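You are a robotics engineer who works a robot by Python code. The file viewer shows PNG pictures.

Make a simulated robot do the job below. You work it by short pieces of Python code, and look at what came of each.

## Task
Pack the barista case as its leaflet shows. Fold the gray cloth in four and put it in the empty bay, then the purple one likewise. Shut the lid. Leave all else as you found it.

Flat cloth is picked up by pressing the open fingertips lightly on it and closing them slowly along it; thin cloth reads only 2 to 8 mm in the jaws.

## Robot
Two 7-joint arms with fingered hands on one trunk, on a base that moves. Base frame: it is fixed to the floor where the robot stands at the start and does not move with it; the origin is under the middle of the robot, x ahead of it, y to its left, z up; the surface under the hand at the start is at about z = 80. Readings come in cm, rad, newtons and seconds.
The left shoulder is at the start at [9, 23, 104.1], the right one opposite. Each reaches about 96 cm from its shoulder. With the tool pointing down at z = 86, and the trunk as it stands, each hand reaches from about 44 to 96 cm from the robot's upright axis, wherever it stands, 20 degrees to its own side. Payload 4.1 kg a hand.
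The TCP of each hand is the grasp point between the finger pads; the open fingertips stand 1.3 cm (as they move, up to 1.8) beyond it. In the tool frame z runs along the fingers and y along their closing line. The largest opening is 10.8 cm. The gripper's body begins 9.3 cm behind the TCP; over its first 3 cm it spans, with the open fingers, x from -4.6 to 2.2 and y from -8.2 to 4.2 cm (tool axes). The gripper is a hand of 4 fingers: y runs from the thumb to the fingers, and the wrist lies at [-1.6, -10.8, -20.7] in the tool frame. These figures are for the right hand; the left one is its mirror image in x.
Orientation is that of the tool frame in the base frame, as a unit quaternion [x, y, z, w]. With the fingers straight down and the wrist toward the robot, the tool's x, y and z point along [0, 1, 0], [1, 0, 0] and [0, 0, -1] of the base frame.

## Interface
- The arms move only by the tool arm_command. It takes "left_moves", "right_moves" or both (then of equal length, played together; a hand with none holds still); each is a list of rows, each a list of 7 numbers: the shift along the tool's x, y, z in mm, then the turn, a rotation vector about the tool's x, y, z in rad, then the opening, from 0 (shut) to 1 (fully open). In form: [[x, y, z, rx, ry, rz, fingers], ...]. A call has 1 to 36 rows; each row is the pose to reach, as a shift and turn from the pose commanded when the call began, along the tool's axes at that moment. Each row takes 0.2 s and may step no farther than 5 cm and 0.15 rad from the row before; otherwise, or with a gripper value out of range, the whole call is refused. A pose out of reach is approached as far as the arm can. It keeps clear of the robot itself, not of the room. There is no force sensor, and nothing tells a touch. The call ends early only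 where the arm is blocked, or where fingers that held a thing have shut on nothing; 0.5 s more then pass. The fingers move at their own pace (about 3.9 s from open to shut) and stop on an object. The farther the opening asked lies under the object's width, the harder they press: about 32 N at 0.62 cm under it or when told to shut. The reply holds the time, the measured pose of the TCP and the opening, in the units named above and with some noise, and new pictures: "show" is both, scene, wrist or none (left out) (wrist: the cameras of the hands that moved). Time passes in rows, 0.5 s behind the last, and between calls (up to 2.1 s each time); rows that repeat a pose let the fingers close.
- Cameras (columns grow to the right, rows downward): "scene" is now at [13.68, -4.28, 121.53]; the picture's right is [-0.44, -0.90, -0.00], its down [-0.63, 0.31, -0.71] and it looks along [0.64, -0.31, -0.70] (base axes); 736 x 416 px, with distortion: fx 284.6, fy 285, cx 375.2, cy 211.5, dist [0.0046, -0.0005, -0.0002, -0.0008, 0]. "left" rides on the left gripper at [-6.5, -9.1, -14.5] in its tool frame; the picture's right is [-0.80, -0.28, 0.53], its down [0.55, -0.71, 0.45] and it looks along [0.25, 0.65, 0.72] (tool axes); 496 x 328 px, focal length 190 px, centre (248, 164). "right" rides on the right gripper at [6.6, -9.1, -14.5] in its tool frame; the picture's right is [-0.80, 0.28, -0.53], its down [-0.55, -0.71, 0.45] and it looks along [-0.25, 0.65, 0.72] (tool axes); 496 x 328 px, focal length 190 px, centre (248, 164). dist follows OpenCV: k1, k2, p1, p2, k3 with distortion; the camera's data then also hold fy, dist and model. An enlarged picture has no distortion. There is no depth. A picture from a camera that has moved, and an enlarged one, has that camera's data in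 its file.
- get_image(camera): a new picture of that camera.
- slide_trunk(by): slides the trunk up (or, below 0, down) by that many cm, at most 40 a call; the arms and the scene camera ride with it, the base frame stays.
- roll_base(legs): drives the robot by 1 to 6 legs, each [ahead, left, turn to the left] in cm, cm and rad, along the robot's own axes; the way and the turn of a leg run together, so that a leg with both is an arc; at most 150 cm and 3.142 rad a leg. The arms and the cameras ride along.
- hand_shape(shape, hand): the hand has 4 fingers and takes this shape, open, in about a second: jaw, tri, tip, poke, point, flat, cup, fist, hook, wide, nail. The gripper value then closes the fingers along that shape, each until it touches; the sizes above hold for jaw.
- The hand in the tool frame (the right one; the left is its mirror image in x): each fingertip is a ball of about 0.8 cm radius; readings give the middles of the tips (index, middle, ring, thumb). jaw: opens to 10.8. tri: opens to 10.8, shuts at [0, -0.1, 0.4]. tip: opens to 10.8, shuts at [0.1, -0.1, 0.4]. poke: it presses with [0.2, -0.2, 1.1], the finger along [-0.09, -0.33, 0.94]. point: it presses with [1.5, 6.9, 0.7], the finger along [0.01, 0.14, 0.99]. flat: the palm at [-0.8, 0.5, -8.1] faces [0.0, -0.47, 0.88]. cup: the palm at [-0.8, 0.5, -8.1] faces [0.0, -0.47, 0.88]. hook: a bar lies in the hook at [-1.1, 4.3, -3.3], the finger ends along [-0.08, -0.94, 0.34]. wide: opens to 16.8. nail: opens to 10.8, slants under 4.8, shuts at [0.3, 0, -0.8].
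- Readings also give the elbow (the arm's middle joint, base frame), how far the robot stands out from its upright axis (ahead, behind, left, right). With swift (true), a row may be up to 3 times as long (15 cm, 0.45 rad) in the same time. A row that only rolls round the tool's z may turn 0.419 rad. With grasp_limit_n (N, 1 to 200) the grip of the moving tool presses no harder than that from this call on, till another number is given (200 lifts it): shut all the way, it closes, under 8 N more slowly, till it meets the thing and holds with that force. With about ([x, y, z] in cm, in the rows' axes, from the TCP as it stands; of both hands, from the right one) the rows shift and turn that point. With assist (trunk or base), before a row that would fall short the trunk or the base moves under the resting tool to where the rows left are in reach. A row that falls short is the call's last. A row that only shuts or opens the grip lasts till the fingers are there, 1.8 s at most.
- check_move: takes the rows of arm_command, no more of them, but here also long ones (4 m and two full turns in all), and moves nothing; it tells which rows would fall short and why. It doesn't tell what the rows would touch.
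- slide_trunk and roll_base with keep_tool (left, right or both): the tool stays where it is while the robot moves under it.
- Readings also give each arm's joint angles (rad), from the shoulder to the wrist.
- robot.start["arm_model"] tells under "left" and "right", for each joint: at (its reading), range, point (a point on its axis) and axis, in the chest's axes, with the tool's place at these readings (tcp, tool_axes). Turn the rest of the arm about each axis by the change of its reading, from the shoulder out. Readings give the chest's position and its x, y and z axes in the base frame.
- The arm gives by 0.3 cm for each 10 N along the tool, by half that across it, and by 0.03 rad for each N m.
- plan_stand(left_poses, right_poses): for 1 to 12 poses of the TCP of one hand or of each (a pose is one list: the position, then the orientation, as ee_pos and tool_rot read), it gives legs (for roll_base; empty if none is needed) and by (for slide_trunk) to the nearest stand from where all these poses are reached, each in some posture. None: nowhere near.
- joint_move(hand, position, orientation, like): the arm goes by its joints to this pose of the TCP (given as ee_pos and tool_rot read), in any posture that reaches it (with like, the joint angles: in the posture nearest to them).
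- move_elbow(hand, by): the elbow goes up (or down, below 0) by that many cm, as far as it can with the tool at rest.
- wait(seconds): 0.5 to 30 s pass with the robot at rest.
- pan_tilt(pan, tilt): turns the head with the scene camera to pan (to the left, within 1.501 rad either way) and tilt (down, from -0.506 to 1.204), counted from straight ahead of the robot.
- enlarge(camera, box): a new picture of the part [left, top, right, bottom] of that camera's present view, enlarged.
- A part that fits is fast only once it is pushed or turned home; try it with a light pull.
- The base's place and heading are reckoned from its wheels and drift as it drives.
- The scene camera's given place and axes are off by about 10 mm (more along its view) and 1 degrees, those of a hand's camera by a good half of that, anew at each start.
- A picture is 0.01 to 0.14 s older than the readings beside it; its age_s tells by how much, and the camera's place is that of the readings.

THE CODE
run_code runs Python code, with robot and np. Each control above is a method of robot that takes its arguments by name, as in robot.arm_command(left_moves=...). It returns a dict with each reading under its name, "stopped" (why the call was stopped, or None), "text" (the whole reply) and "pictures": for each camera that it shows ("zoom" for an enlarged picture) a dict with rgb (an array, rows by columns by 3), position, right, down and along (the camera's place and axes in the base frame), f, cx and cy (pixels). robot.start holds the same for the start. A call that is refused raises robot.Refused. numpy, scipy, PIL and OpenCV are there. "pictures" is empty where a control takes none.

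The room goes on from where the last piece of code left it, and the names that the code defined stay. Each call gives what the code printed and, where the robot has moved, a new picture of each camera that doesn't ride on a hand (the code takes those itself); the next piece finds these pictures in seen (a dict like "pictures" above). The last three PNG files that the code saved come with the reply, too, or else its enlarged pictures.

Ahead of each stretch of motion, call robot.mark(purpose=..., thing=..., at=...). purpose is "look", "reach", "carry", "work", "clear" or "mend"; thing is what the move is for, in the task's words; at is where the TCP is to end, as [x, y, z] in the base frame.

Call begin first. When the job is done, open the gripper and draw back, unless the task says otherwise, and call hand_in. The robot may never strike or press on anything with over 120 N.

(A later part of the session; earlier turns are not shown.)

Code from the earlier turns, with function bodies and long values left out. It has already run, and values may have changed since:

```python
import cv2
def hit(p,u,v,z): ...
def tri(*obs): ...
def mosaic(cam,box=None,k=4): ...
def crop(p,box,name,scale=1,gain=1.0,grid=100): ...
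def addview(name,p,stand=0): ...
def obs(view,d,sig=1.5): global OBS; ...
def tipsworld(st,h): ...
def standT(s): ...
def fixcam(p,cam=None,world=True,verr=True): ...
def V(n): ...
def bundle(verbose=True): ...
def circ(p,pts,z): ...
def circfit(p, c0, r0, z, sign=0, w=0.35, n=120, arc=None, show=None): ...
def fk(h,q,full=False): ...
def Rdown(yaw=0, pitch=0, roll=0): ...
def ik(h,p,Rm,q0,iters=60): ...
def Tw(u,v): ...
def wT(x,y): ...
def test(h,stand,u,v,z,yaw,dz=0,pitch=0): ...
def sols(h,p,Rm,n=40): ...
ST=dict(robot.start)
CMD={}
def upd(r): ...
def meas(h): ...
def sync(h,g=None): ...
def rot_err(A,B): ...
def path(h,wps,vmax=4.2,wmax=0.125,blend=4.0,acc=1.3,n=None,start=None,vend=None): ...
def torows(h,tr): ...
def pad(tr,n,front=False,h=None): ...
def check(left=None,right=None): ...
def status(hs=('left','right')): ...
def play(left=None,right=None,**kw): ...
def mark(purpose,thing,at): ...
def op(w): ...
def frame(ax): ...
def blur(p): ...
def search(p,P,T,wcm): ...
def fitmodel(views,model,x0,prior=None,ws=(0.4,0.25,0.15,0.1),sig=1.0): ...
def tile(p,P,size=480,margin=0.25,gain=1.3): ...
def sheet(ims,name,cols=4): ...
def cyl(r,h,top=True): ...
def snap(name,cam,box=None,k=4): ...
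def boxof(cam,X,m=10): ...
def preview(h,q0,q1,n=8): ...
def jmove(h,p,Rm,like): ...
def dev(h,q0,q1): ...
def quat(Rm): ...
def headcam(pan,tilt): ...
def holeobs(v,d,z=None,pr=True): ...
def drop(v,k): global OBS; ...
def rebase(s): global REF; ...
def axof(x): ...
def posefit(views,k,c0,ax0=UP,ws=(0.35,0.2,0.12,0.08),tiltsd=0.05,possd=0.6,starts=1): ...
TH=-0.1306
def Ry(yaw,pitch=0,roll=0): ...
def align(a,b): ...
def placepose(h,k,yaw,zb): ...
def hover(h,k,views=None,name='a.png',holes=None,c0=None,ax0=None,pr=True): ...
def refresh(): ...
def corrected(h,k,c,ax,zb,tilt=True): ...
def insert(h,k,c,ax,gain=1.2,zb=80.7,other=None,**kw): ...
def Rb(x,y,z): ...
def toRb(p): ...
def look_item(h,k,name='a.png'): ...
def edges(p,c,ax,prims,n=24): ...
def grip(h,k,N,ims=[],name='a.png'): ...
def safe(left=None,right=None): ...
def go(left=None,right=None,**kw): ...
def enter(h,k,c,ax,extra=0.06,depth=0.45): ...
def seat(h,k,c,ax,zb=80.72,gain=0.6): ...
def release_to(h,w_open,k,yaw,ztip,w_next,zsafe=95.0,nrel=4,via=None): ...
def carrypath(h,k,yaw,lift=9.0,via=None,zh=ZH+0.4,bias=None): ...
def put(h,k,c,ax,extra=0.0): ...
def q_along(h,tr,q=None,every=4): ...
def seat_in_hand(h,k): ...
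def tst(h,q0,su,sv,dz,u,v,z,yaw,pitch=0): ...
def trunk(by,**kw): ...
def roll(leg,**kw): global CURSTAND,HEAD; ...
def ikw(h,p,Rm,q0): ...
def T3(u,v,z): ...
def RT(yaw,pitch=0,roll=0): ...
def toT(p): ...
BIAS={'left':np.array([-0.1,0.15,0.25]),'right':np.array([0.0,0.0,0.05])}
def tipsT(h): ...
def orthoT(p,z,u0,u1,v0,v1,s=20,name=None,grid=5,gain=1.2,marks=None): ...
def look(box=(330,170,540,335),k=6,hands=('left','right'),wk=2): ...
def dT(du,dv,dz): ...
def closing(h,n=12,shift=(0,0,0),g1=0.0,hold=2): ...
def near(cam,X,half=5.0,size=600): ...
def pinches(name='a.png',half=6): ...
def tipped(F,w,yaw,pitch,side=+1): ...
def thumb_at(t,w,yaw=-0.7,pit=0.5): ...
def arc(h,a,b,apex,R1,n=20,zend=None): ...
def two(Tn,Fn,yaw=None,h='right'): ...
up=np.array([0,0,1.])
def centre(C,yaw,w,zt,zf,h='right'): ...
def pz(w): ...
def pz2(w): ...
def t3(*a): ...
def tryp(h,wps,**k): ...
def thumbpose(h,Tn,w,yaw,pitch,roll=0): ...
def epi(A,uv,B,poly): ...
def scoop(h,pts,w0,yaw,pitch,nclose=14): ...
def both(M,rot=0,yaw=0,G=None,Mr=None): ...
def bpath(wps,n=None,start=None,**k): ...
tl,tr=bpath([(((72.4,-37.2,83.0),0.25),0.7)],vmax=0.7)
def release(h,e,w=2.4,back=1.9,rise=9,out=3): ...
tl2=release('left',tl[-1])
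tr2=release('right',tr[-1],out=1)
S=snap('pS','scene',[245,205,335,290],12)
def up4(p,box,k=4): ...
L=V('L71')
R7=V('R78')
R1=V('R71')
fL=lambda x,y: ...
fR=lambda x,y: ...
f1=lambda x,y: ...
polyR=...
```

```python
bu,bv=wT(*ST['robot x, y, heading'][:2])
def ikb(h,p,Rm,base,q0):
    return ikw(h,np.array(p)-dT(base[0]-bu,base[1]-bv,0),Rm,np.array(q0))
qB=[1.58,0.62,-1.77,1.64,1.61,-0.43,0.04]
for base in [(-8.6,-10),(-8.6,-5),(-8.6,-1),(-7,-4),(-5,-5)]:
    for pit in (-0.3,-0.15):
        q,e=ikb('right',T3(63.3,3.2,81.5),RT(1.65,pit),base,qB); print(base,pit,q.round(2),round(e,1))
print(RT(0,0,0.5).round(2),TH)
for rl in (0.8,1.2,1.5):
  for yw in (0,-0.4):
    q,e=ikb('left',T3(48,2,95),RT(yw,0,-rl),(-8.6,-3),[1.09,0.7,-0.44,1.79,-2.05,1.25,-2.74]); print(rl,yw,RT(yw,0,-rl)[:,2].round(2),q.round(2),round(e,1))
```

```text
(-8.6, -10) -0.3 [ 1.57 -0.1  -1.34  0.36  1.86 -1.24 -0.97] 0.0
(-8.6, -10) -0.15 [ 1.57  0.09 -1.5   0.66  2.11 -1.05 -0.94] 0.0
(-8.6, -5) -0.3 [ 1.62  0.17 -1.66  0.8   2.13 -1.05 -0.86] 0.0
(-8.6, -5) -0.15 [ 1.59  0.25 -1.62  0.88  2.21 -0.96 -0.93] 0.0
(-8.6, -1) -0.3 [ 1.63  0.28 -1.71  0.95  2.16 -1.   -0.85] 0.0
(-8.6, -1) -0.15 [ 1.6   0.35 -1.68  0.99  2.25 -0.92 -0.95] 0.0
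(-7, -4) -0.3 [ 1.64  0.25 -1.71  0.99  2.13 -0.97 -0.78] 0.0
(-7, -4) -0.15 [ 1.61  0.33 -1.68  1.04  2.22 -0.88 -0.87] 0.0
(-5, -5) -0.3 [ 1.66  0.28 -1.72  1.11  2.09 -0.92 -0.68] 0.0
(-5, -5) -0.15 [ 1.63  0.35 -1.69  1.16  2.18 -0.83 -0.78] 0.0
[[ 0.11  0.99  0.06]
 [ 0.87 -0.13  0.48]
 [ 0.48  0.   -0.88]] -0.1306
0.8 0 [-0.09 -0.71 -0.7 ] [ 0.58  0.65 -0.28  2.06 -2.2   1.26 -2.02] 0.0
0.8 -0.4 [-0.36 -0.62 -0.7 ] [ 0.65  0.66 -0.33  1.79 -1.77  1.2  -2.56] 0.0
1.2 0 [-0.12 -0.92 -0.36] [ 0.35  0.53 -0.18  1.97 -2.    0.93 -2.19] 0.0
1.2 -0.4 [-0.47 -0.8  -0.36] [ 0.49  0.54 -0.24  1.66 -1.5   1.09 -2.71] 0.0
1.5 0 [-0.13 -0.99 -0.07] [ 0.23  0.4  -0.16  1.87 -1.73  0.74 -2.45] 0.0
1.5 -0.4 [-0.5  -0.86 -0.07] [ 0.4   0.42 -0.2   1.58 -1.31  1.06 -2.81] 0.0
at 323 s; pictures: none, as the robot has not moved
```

```python
def fingerpose(h,Fn,w,yaw,pitch,roll=0):
    Rm=RT(yaw,pitch,roll); return (T3(*Fn)-Rm@np.array([0,w/2+0.8,0.4])-BIAS[h],Rm,op(w))
mark('reach','purple cloth',T3(63.3,3.2,81.5))
r=roll([-12.7,30.0,0])
a=fingerpose('right',(63.4,7.6,85.5),3.8,1.65,-0.25)
tr=path('right',[(T3(61,-4,93),RT(1.3,0.0),op(3.8)),a],vmax=2.6)
tl=path('left',[(T3(50,12,97),RT(-0.55,0.2),None),(T3(47,16,97),RT(-0.5,0.15),op(3.5))],vmax=3.0)
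print(len(tr),len(tl))
try:
    safe(tl,tr); q_along('right',tr); q_along('left',tl); print('ok')
except Exception as ex: print(ex)
o=look(box=(360,160,540,310),k=7)
```

```text
[-9.01, -3.77, -0.133] [-8.44230671 -4.91125823] -0.130073329081524 [71.0, 29.0, 56.0, 52.0]
left [56.45 -7.14 92.57] dp [-0.37  0.1   0.36] dr [ 0.0015 -0.     -0.0032] w 3.4 q [ 1.32  1.04 -1.32  1.74 -1.93  0.45 -2.53] elb [35.1, 38.4, 115.1]
right [ 54.76 -20.18  92.3 ] dp [ 0.02  0.01 -0.09] dr [-0.     -0.0029 -0.003 ] w 3.43 q [ 0.73  0.72 -0.7   2.11  0.59 -1.12  0.77] elb [18.6, -52.6, 93.8]
14 9
    [67. -4. 93.] [ 0.95  0.73 -0.8   1.93  0.99 -1.06  0.41] 0.0 [ 39. -43. -13.]
    [69.  1. 93.] [ 1.21  0.59 -0.91  1.57  1.42 -1.17 -0.15] 0.0 [ 44. -35.  -7.]
    [71.  8. 88.] [ 1.4   0.26 -1.03  1.03  1.54 -1.31 -0.62] 0.0 [ 47. -20.  -4.]
    [72. 10. 87.] [ 1.46  0.13 -1.05  0.79  1.57 -1.34 -0.78] 0.0 [ 46. -15.  -3.]
    [62. 12. 95.] [ 1.36  1.21 -1.32  1.91 -1.95  0.61 -2.47] 0.0 [34. 52.  6.]
    [56. 20. 97.] [ 1.4   1.45 -1.33  2.09 -1.86  0.74 -2.49] 0.0 [27. 56.  9.]
    [55. 21. 97.] [ 1.4   1.46 -1.33  2.1  -1.86  0.74 -2.5 ] 0.0 [27. 57. 10.]
ok
views 85
at 326 s; pictures: scene, a.png, b.png
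```

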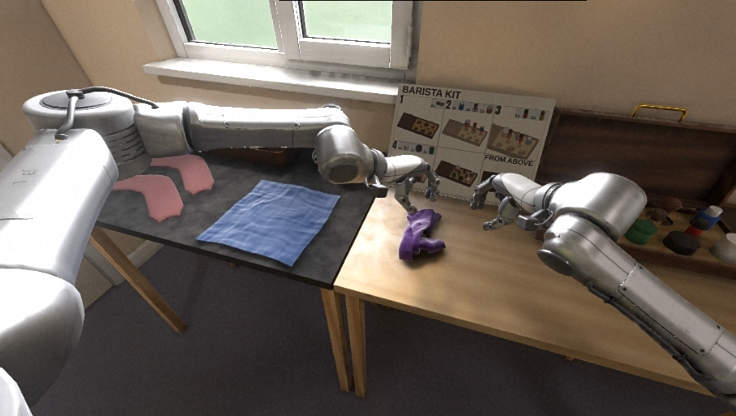

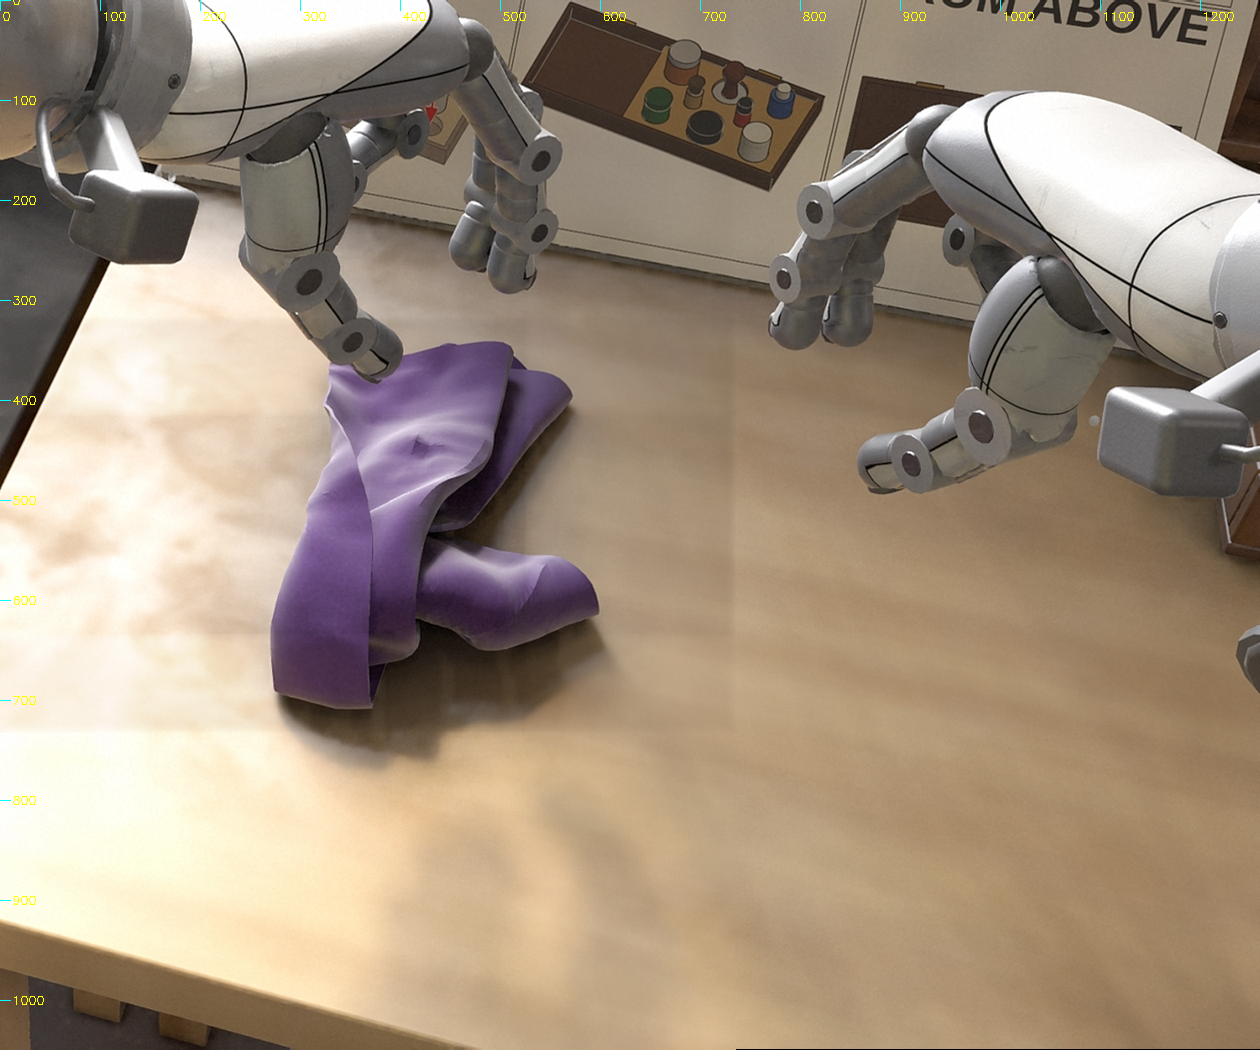

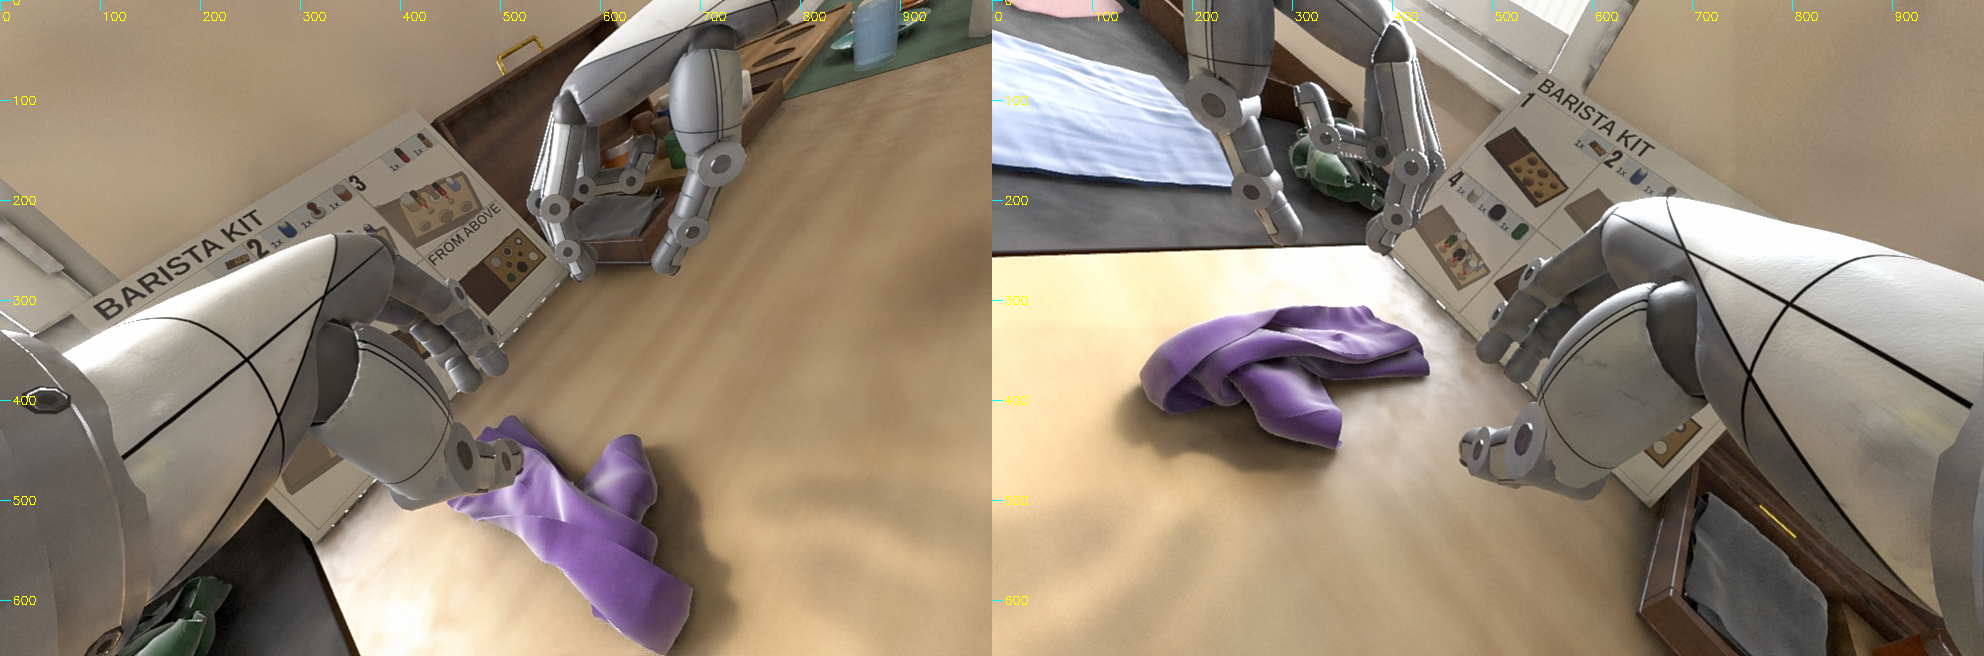

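```python
print(t3((o['s'],330,366),(o['r'],375,306),(o['l'],446,501)),t3((o['s'],599,613),(o['r'],347,447)))
tr=path('right',[(T3(61,-4,93),RT(1.3,0.0),op(3.8)),a],vmax=2.6,n=15)
go(left=tl,right=tr)
print(tipsT('right'))
o=look(box=(360,160,540,310),k=7)
X=T3(63,4,82); sheet([near('right',X,6,size=660),near('left',X,6,size=660),near('scene',X,7,size=660)],'c.png',3)
```

```text
(array([67.49,  4.62, 80.29]), [0.51, 0.28, 0.24]) (array([56.35, -7.  , 80.65]), [0.09, 0.09])
left [48.38  9.84 97.4 ] dp [-0.3  0.1  0.4] dr [-0.0034  0.0021 -0.0069] w 3.46 q [ 1.39  1.48 -1.31  2.11 -1.84  0.74 -2.51] elb [24.0, 48.8, 122.7]
right [63.87 -3.33 86.37] dp [ 0.15 -0.09 -0.14] dr [ 0.0013 -0.0008 -0.0029] w 3.86 q [ 1.45  0.13 -1.01  0.81  1.52 -1.36 -0.76] elb [34.5, -25.4, 109.4]
[[62.76  7.42 85.31]
 [64.64  7.5  85.28]
 [64.24  2.34 86.74]]
views 86
at 330 s; pictures: scene, a.png, b.png, c.png
```

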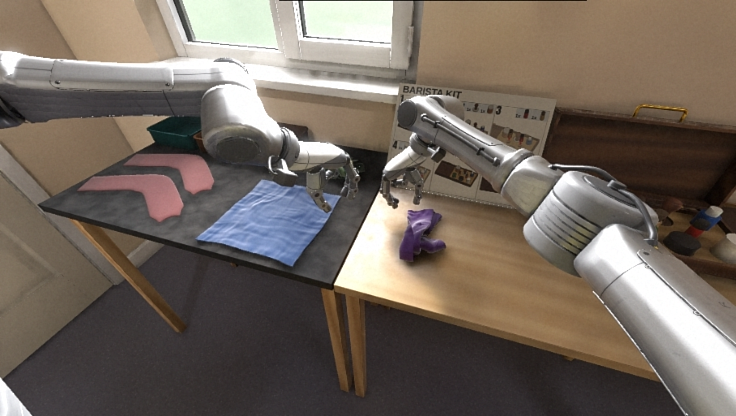

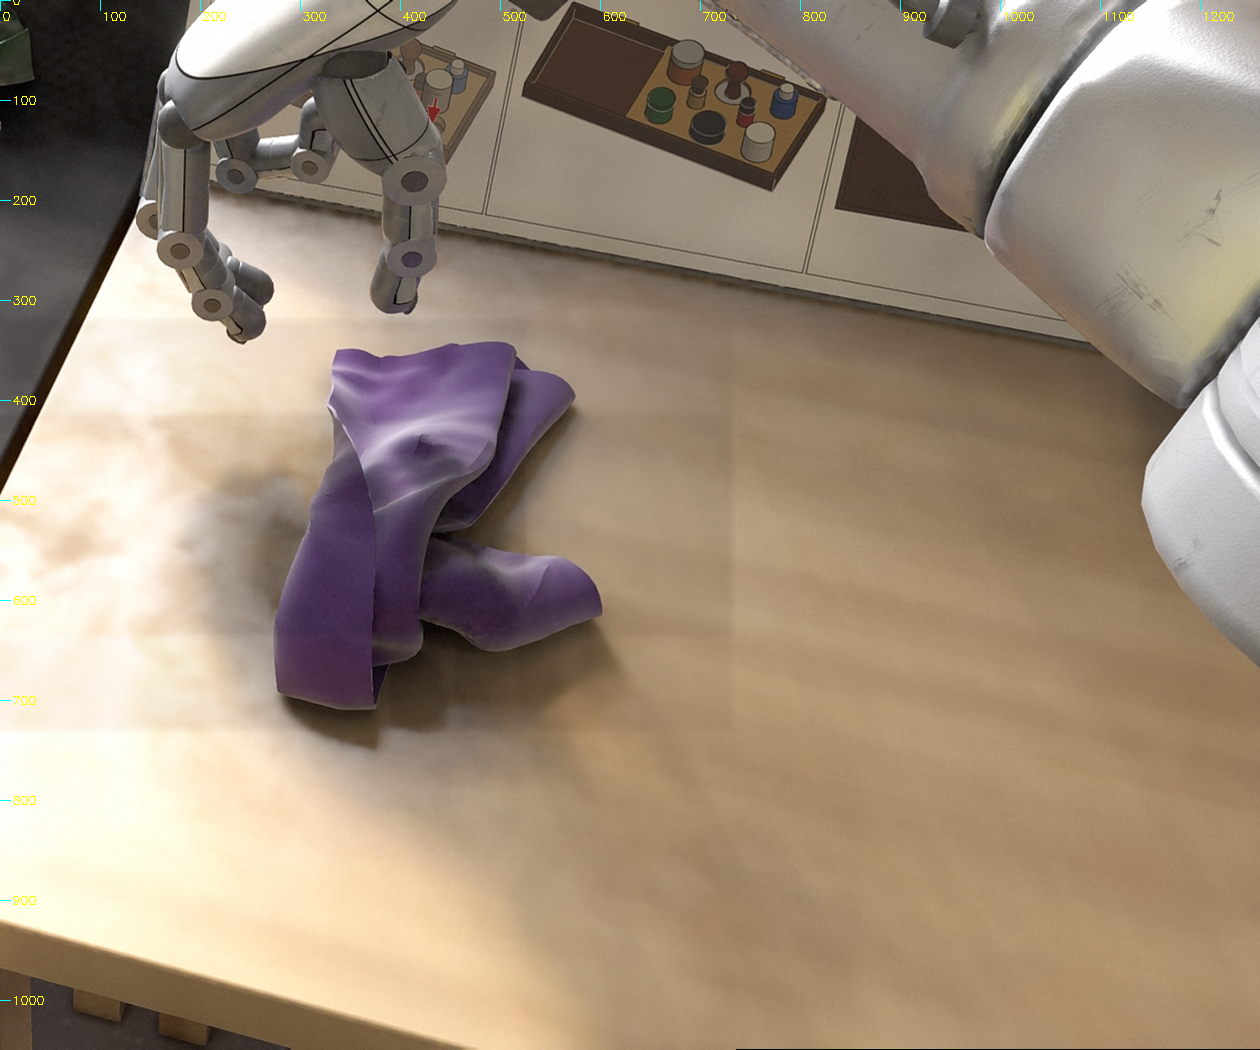

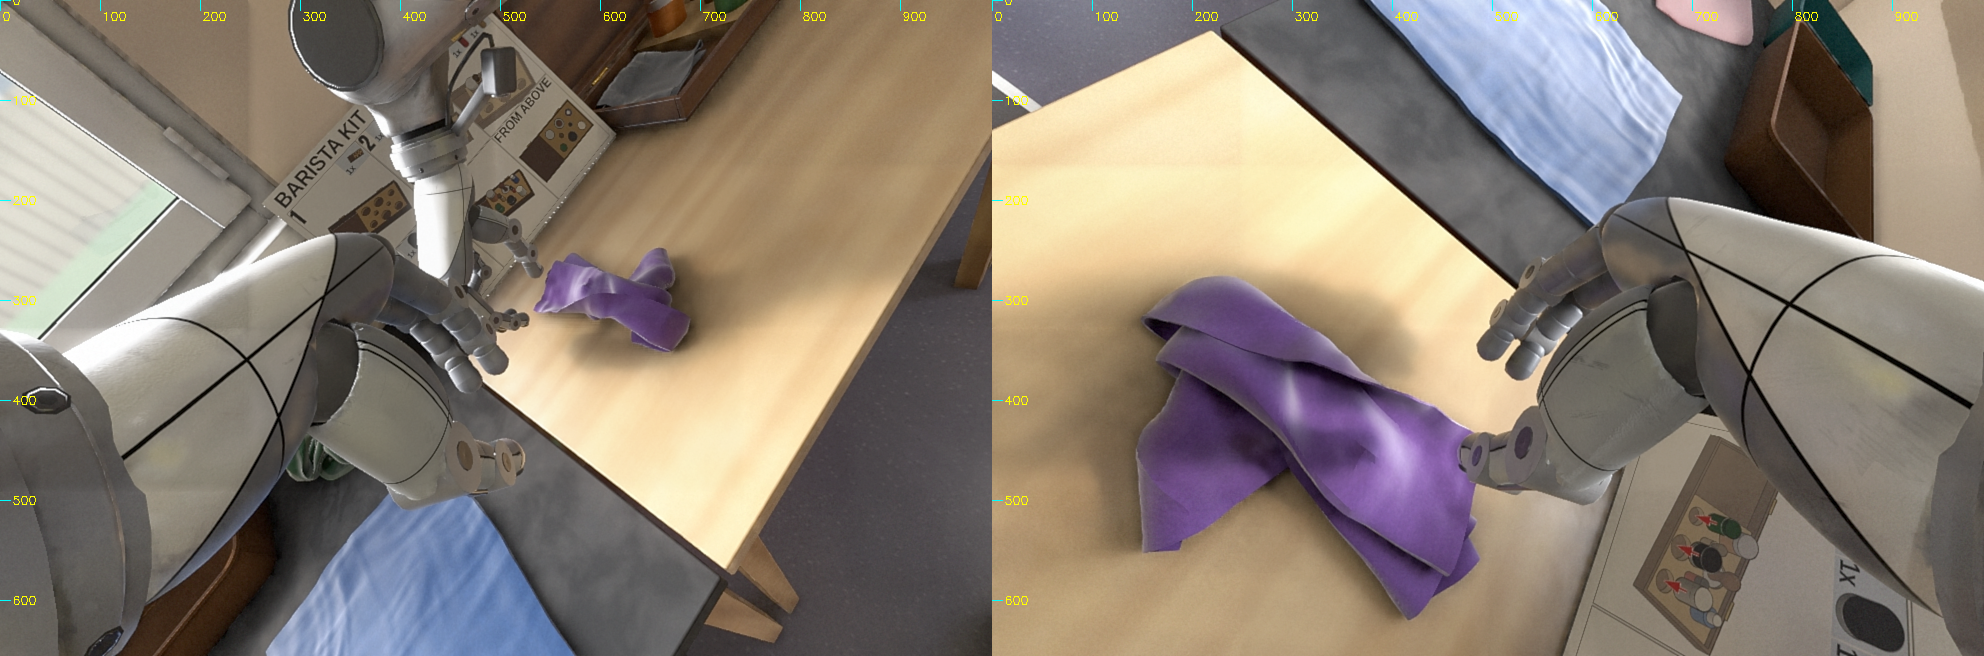

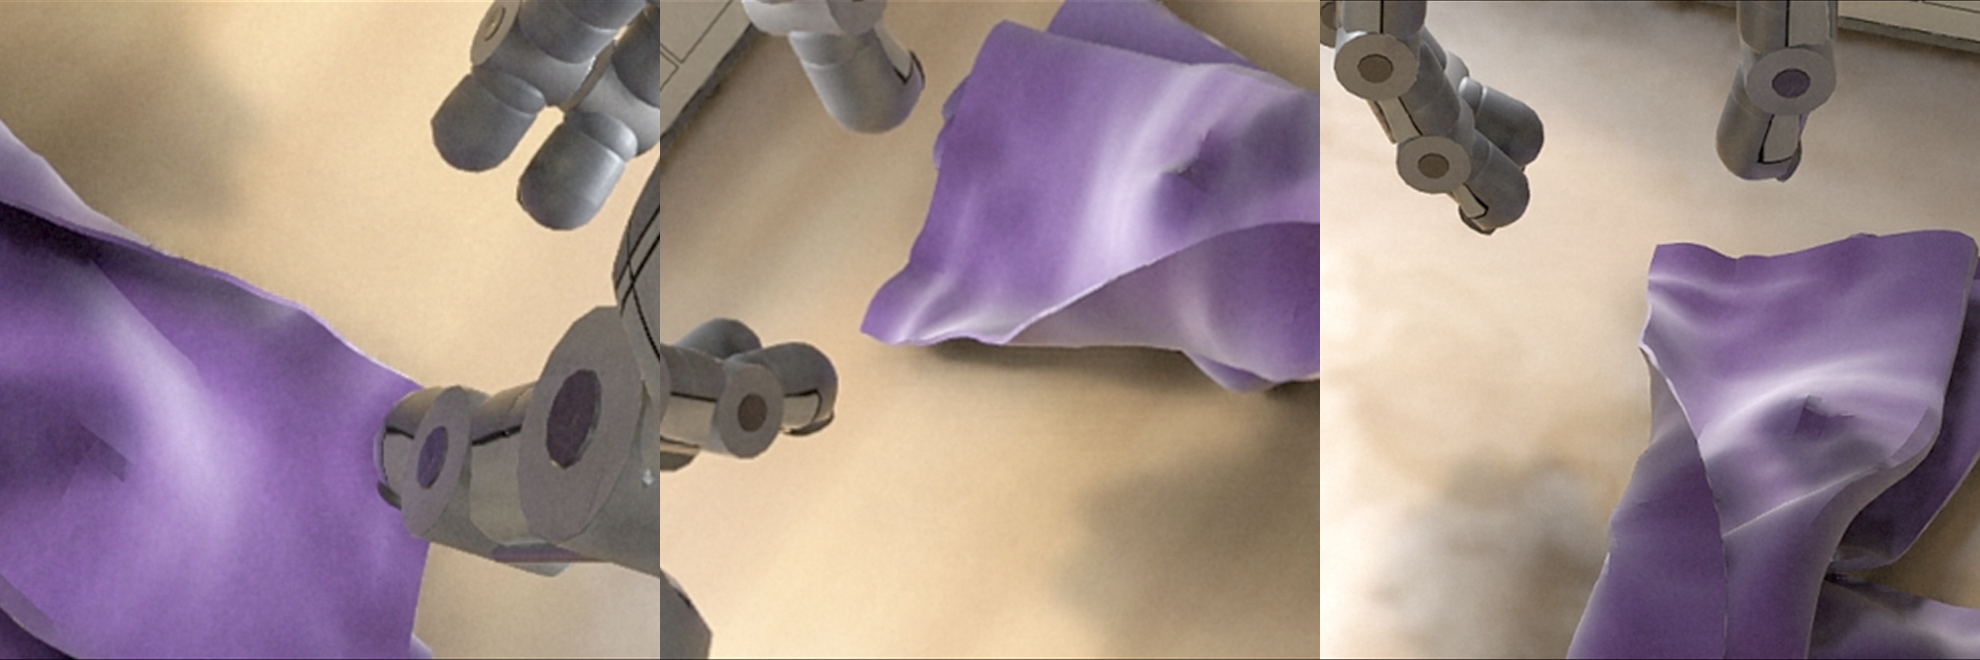

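```python
print(t3((o['s'],337,350),(o['l'],534,310)))
cor=np.array([-0.3,0.14,0.2])
fp=lambda F,w: fingerpose('right',np.array(F)+cor,w,1.65,-0.27)
tr=path('right',[fp((63.5,6.6,82.5),3.8),fp((63.5,5.8,81.1),3.8)+(0.8,)],vmax=1.2,blend=0.8)
for s in np.linspace(0,1,11)[1:]:
    tr.append(fp((63.5,5.8-1.9*min(1,s*1.4),81.1+0.1*s),3.8*(1-s)))
tr+=[tr[-1]]*2
mark('reach','purple cloth',tr[-1][0])
try: go(right=tr)
except RuntimeError as ex: print(ex)
print(tipsT('right'))
o=look(box=(360,160,540,310),k=7)
X=T3(63,4,82); sheet([near('right',X,6,size=660),near('left',X,6,size=660),near('scene',X,7,size=660)],'c.png',3)
```

```text
(array([66.83,  4.54, 81.06]), [0.03, 0.03])
right [63.24 -4.98 81.85] dp [ 0.09 -0.09 -0.1 ] dr [ 0.0051 -0.0015 -0.0029] w 0.0 q [ 1.37  0.15 -1.04  0.86  1.48 -1.32 -0.76] elb [34.0, -26.9, 106.5]
[[62.34  3.36 81.3 ]
 [64.29  3.44 81.44]
 [63.16  2.7  81.58]]
views 87
at 345 s; pictures: scene, a.png, b.png, c.png
```

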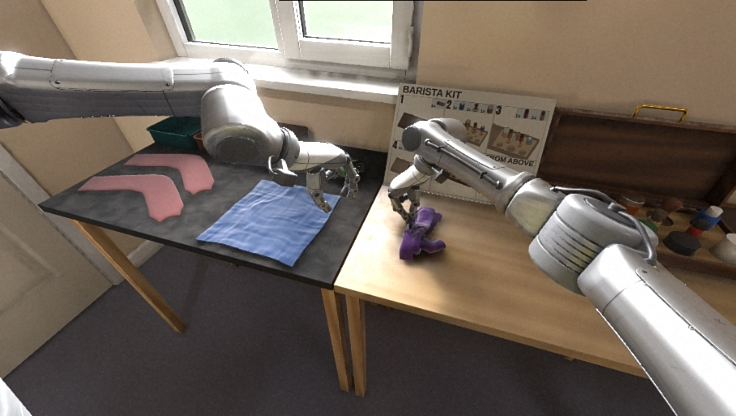

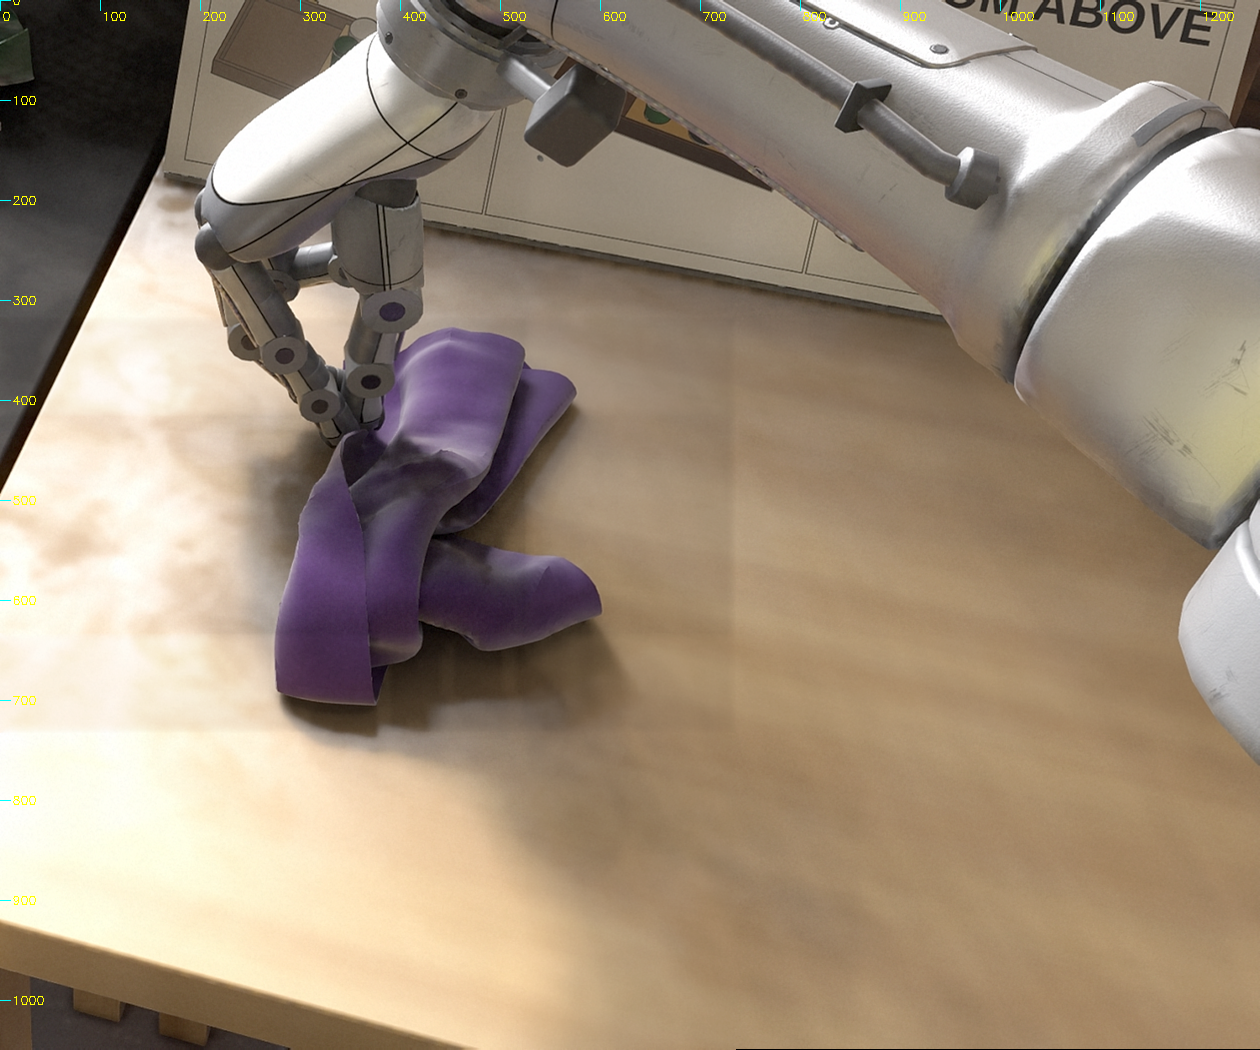

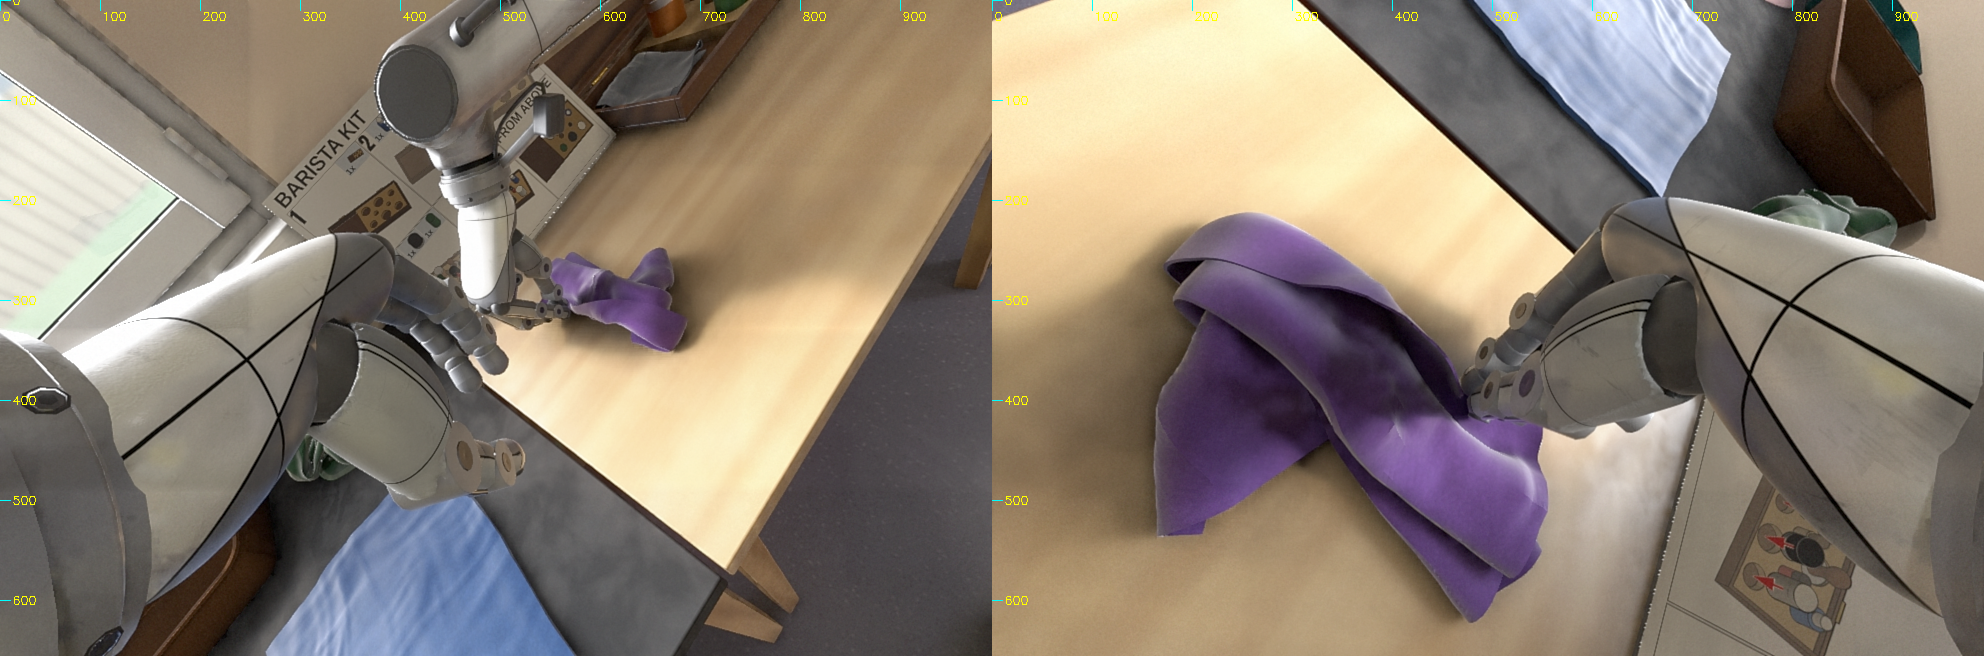

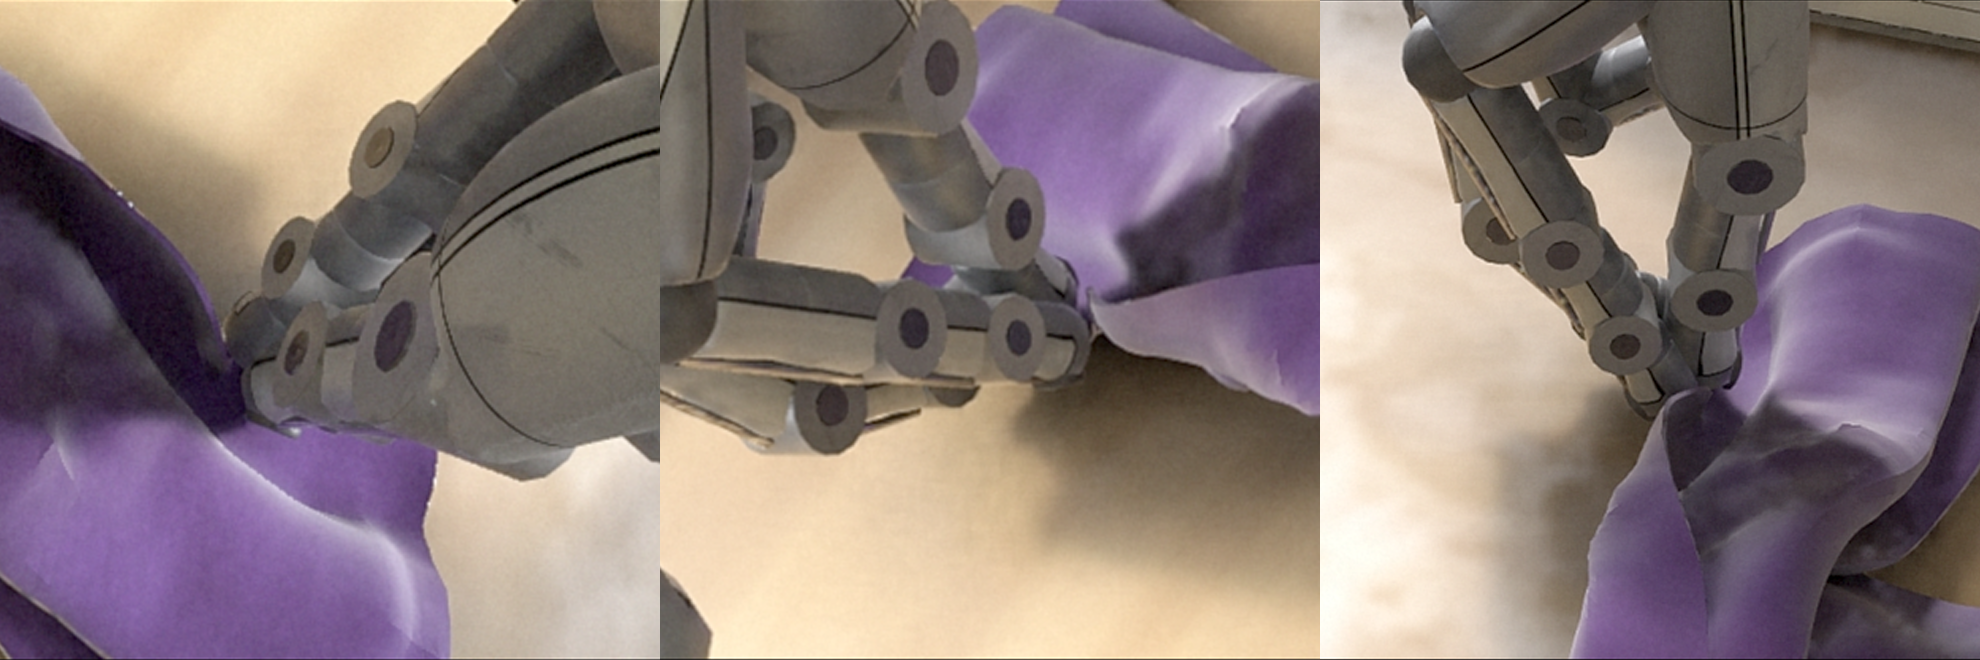

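```python
X=T3(63.3,3,81.5); sheet([near('right',X,3,size=660),near('left',X,3.5,size=660),near('scene',X,3.5,size=660)],'c.png',3)
print(ST['text'] if 'text' in ST else '')
```

```text
clock: 0.0
left_ee_pos: [64.47, -5.16, 105.28]
left_tool_rot: [0.707, 0.707, 0.001, -0.001]
left_grip_width: 10.76
left_shape: jaw
left_fingertips: [[-0.92, 6.05, 0.36], [0.99, 6.18, 0.4], [2.89, 6.2, -0.02], [0.65, -6.17, 0.27]]
left_joint angles: [1.951, 0.63, -1.246, 1.33, -1.752, 1.527, -2.019]
left_elbow: [43.2, 27.8, 121.0]
right_ee_pos: [40.5, -54.06, 102.22]
right_tool_rot: [0.707, 0.707, 0.001, 0.001]
right_grip_width: 10.79
right_shape: jaw
right_fingertips: [[0.88, 6.14, 0.4], [-0.96, 6.11, 0.43], [-2.84, 6.3, 0.08], [-0.75, -6.07, 0.26]]
right_joint angles: [0.789, 2.459, -1.005, 1.901, -0.714, 0.77, 2.798]
right_elbow: [-3.8, -51.3, 125.7]
trunk travel left (down, up): [-51.9, 42.1]
robot x, y, heading: [0.02, -0.2, 0.0]
stands out: [73.0, 29.0, 34.0, 67.0]
chest position: [0.3, -0.2, 101.22]
chest axes: [[1.0, 0.0001, -0.003], [0.0, 1.0, 0.002], [0.003, -0.002, 1.0]]
head pan, tilt: [-0.452, 0.777]
at 348 s; pictures: c.png
```

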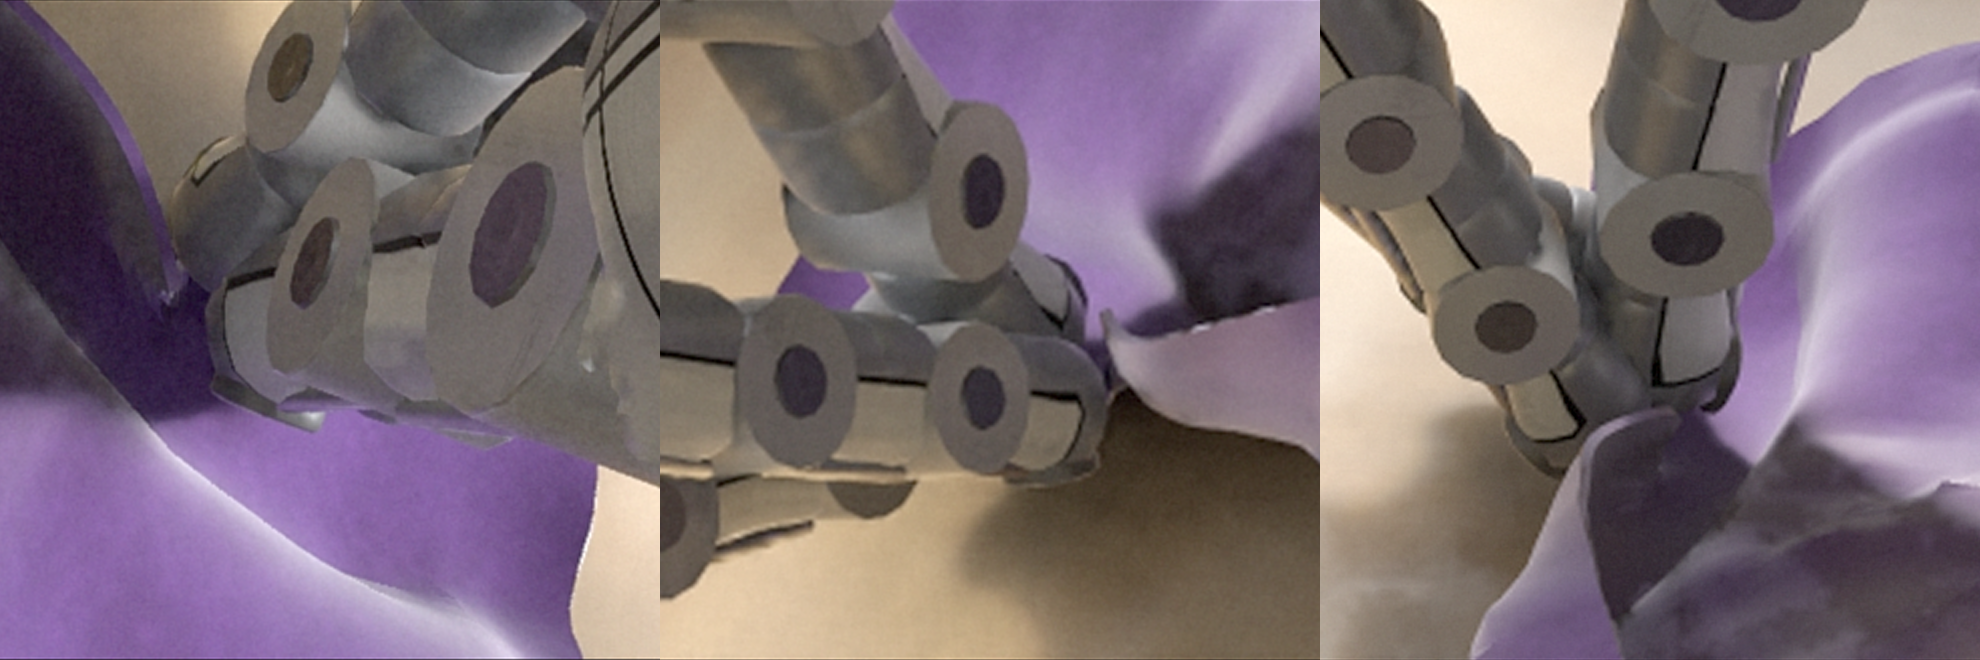

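```python
pr,Rr,gr=CMD['right']
tr=path('right',[(pr+up*1.5,None,op(1.2),0.6),(pr+up*5+dT(-1.5,0.5,0),RT(1.7,-0.1),op(2.6))],vmax=1.0,blend=1)
mark('mend','purple cloth',tr[-1][0])
try: go(right=tr)
except RuntimeError as ex: print(ex)
print(tipsT('right'))
o=look(box=(370,180,500,290),k=9)
A=snap('gA','left',[255,110,355,190],9); B=snap('gB','right',[130,140,280,260],6)
sheet([crop(A,[0,0,900,720],None,gain=1.2),crop(B,[0,0,900,720],None,gain=1.2)],'c.png',2)
```

```text
right [61.79 -4.27 86.85] dp [ 0.06 -0.07 -0.1 ] dr [ 0.002   0.0019 -0.0007] w 2.31 q [ 1.34  0.27 -0.96  1.07  1.58 -1.32 -0.75] elb [34.0, -31.8, 107.01]
[[60.77  5.64 86.2 ]
 [62.55  5.8  86.28]
 [62.18  1.76 86.74]]
views 88
at 350 s; pictures: scene, a.png, b.png, c.png
```

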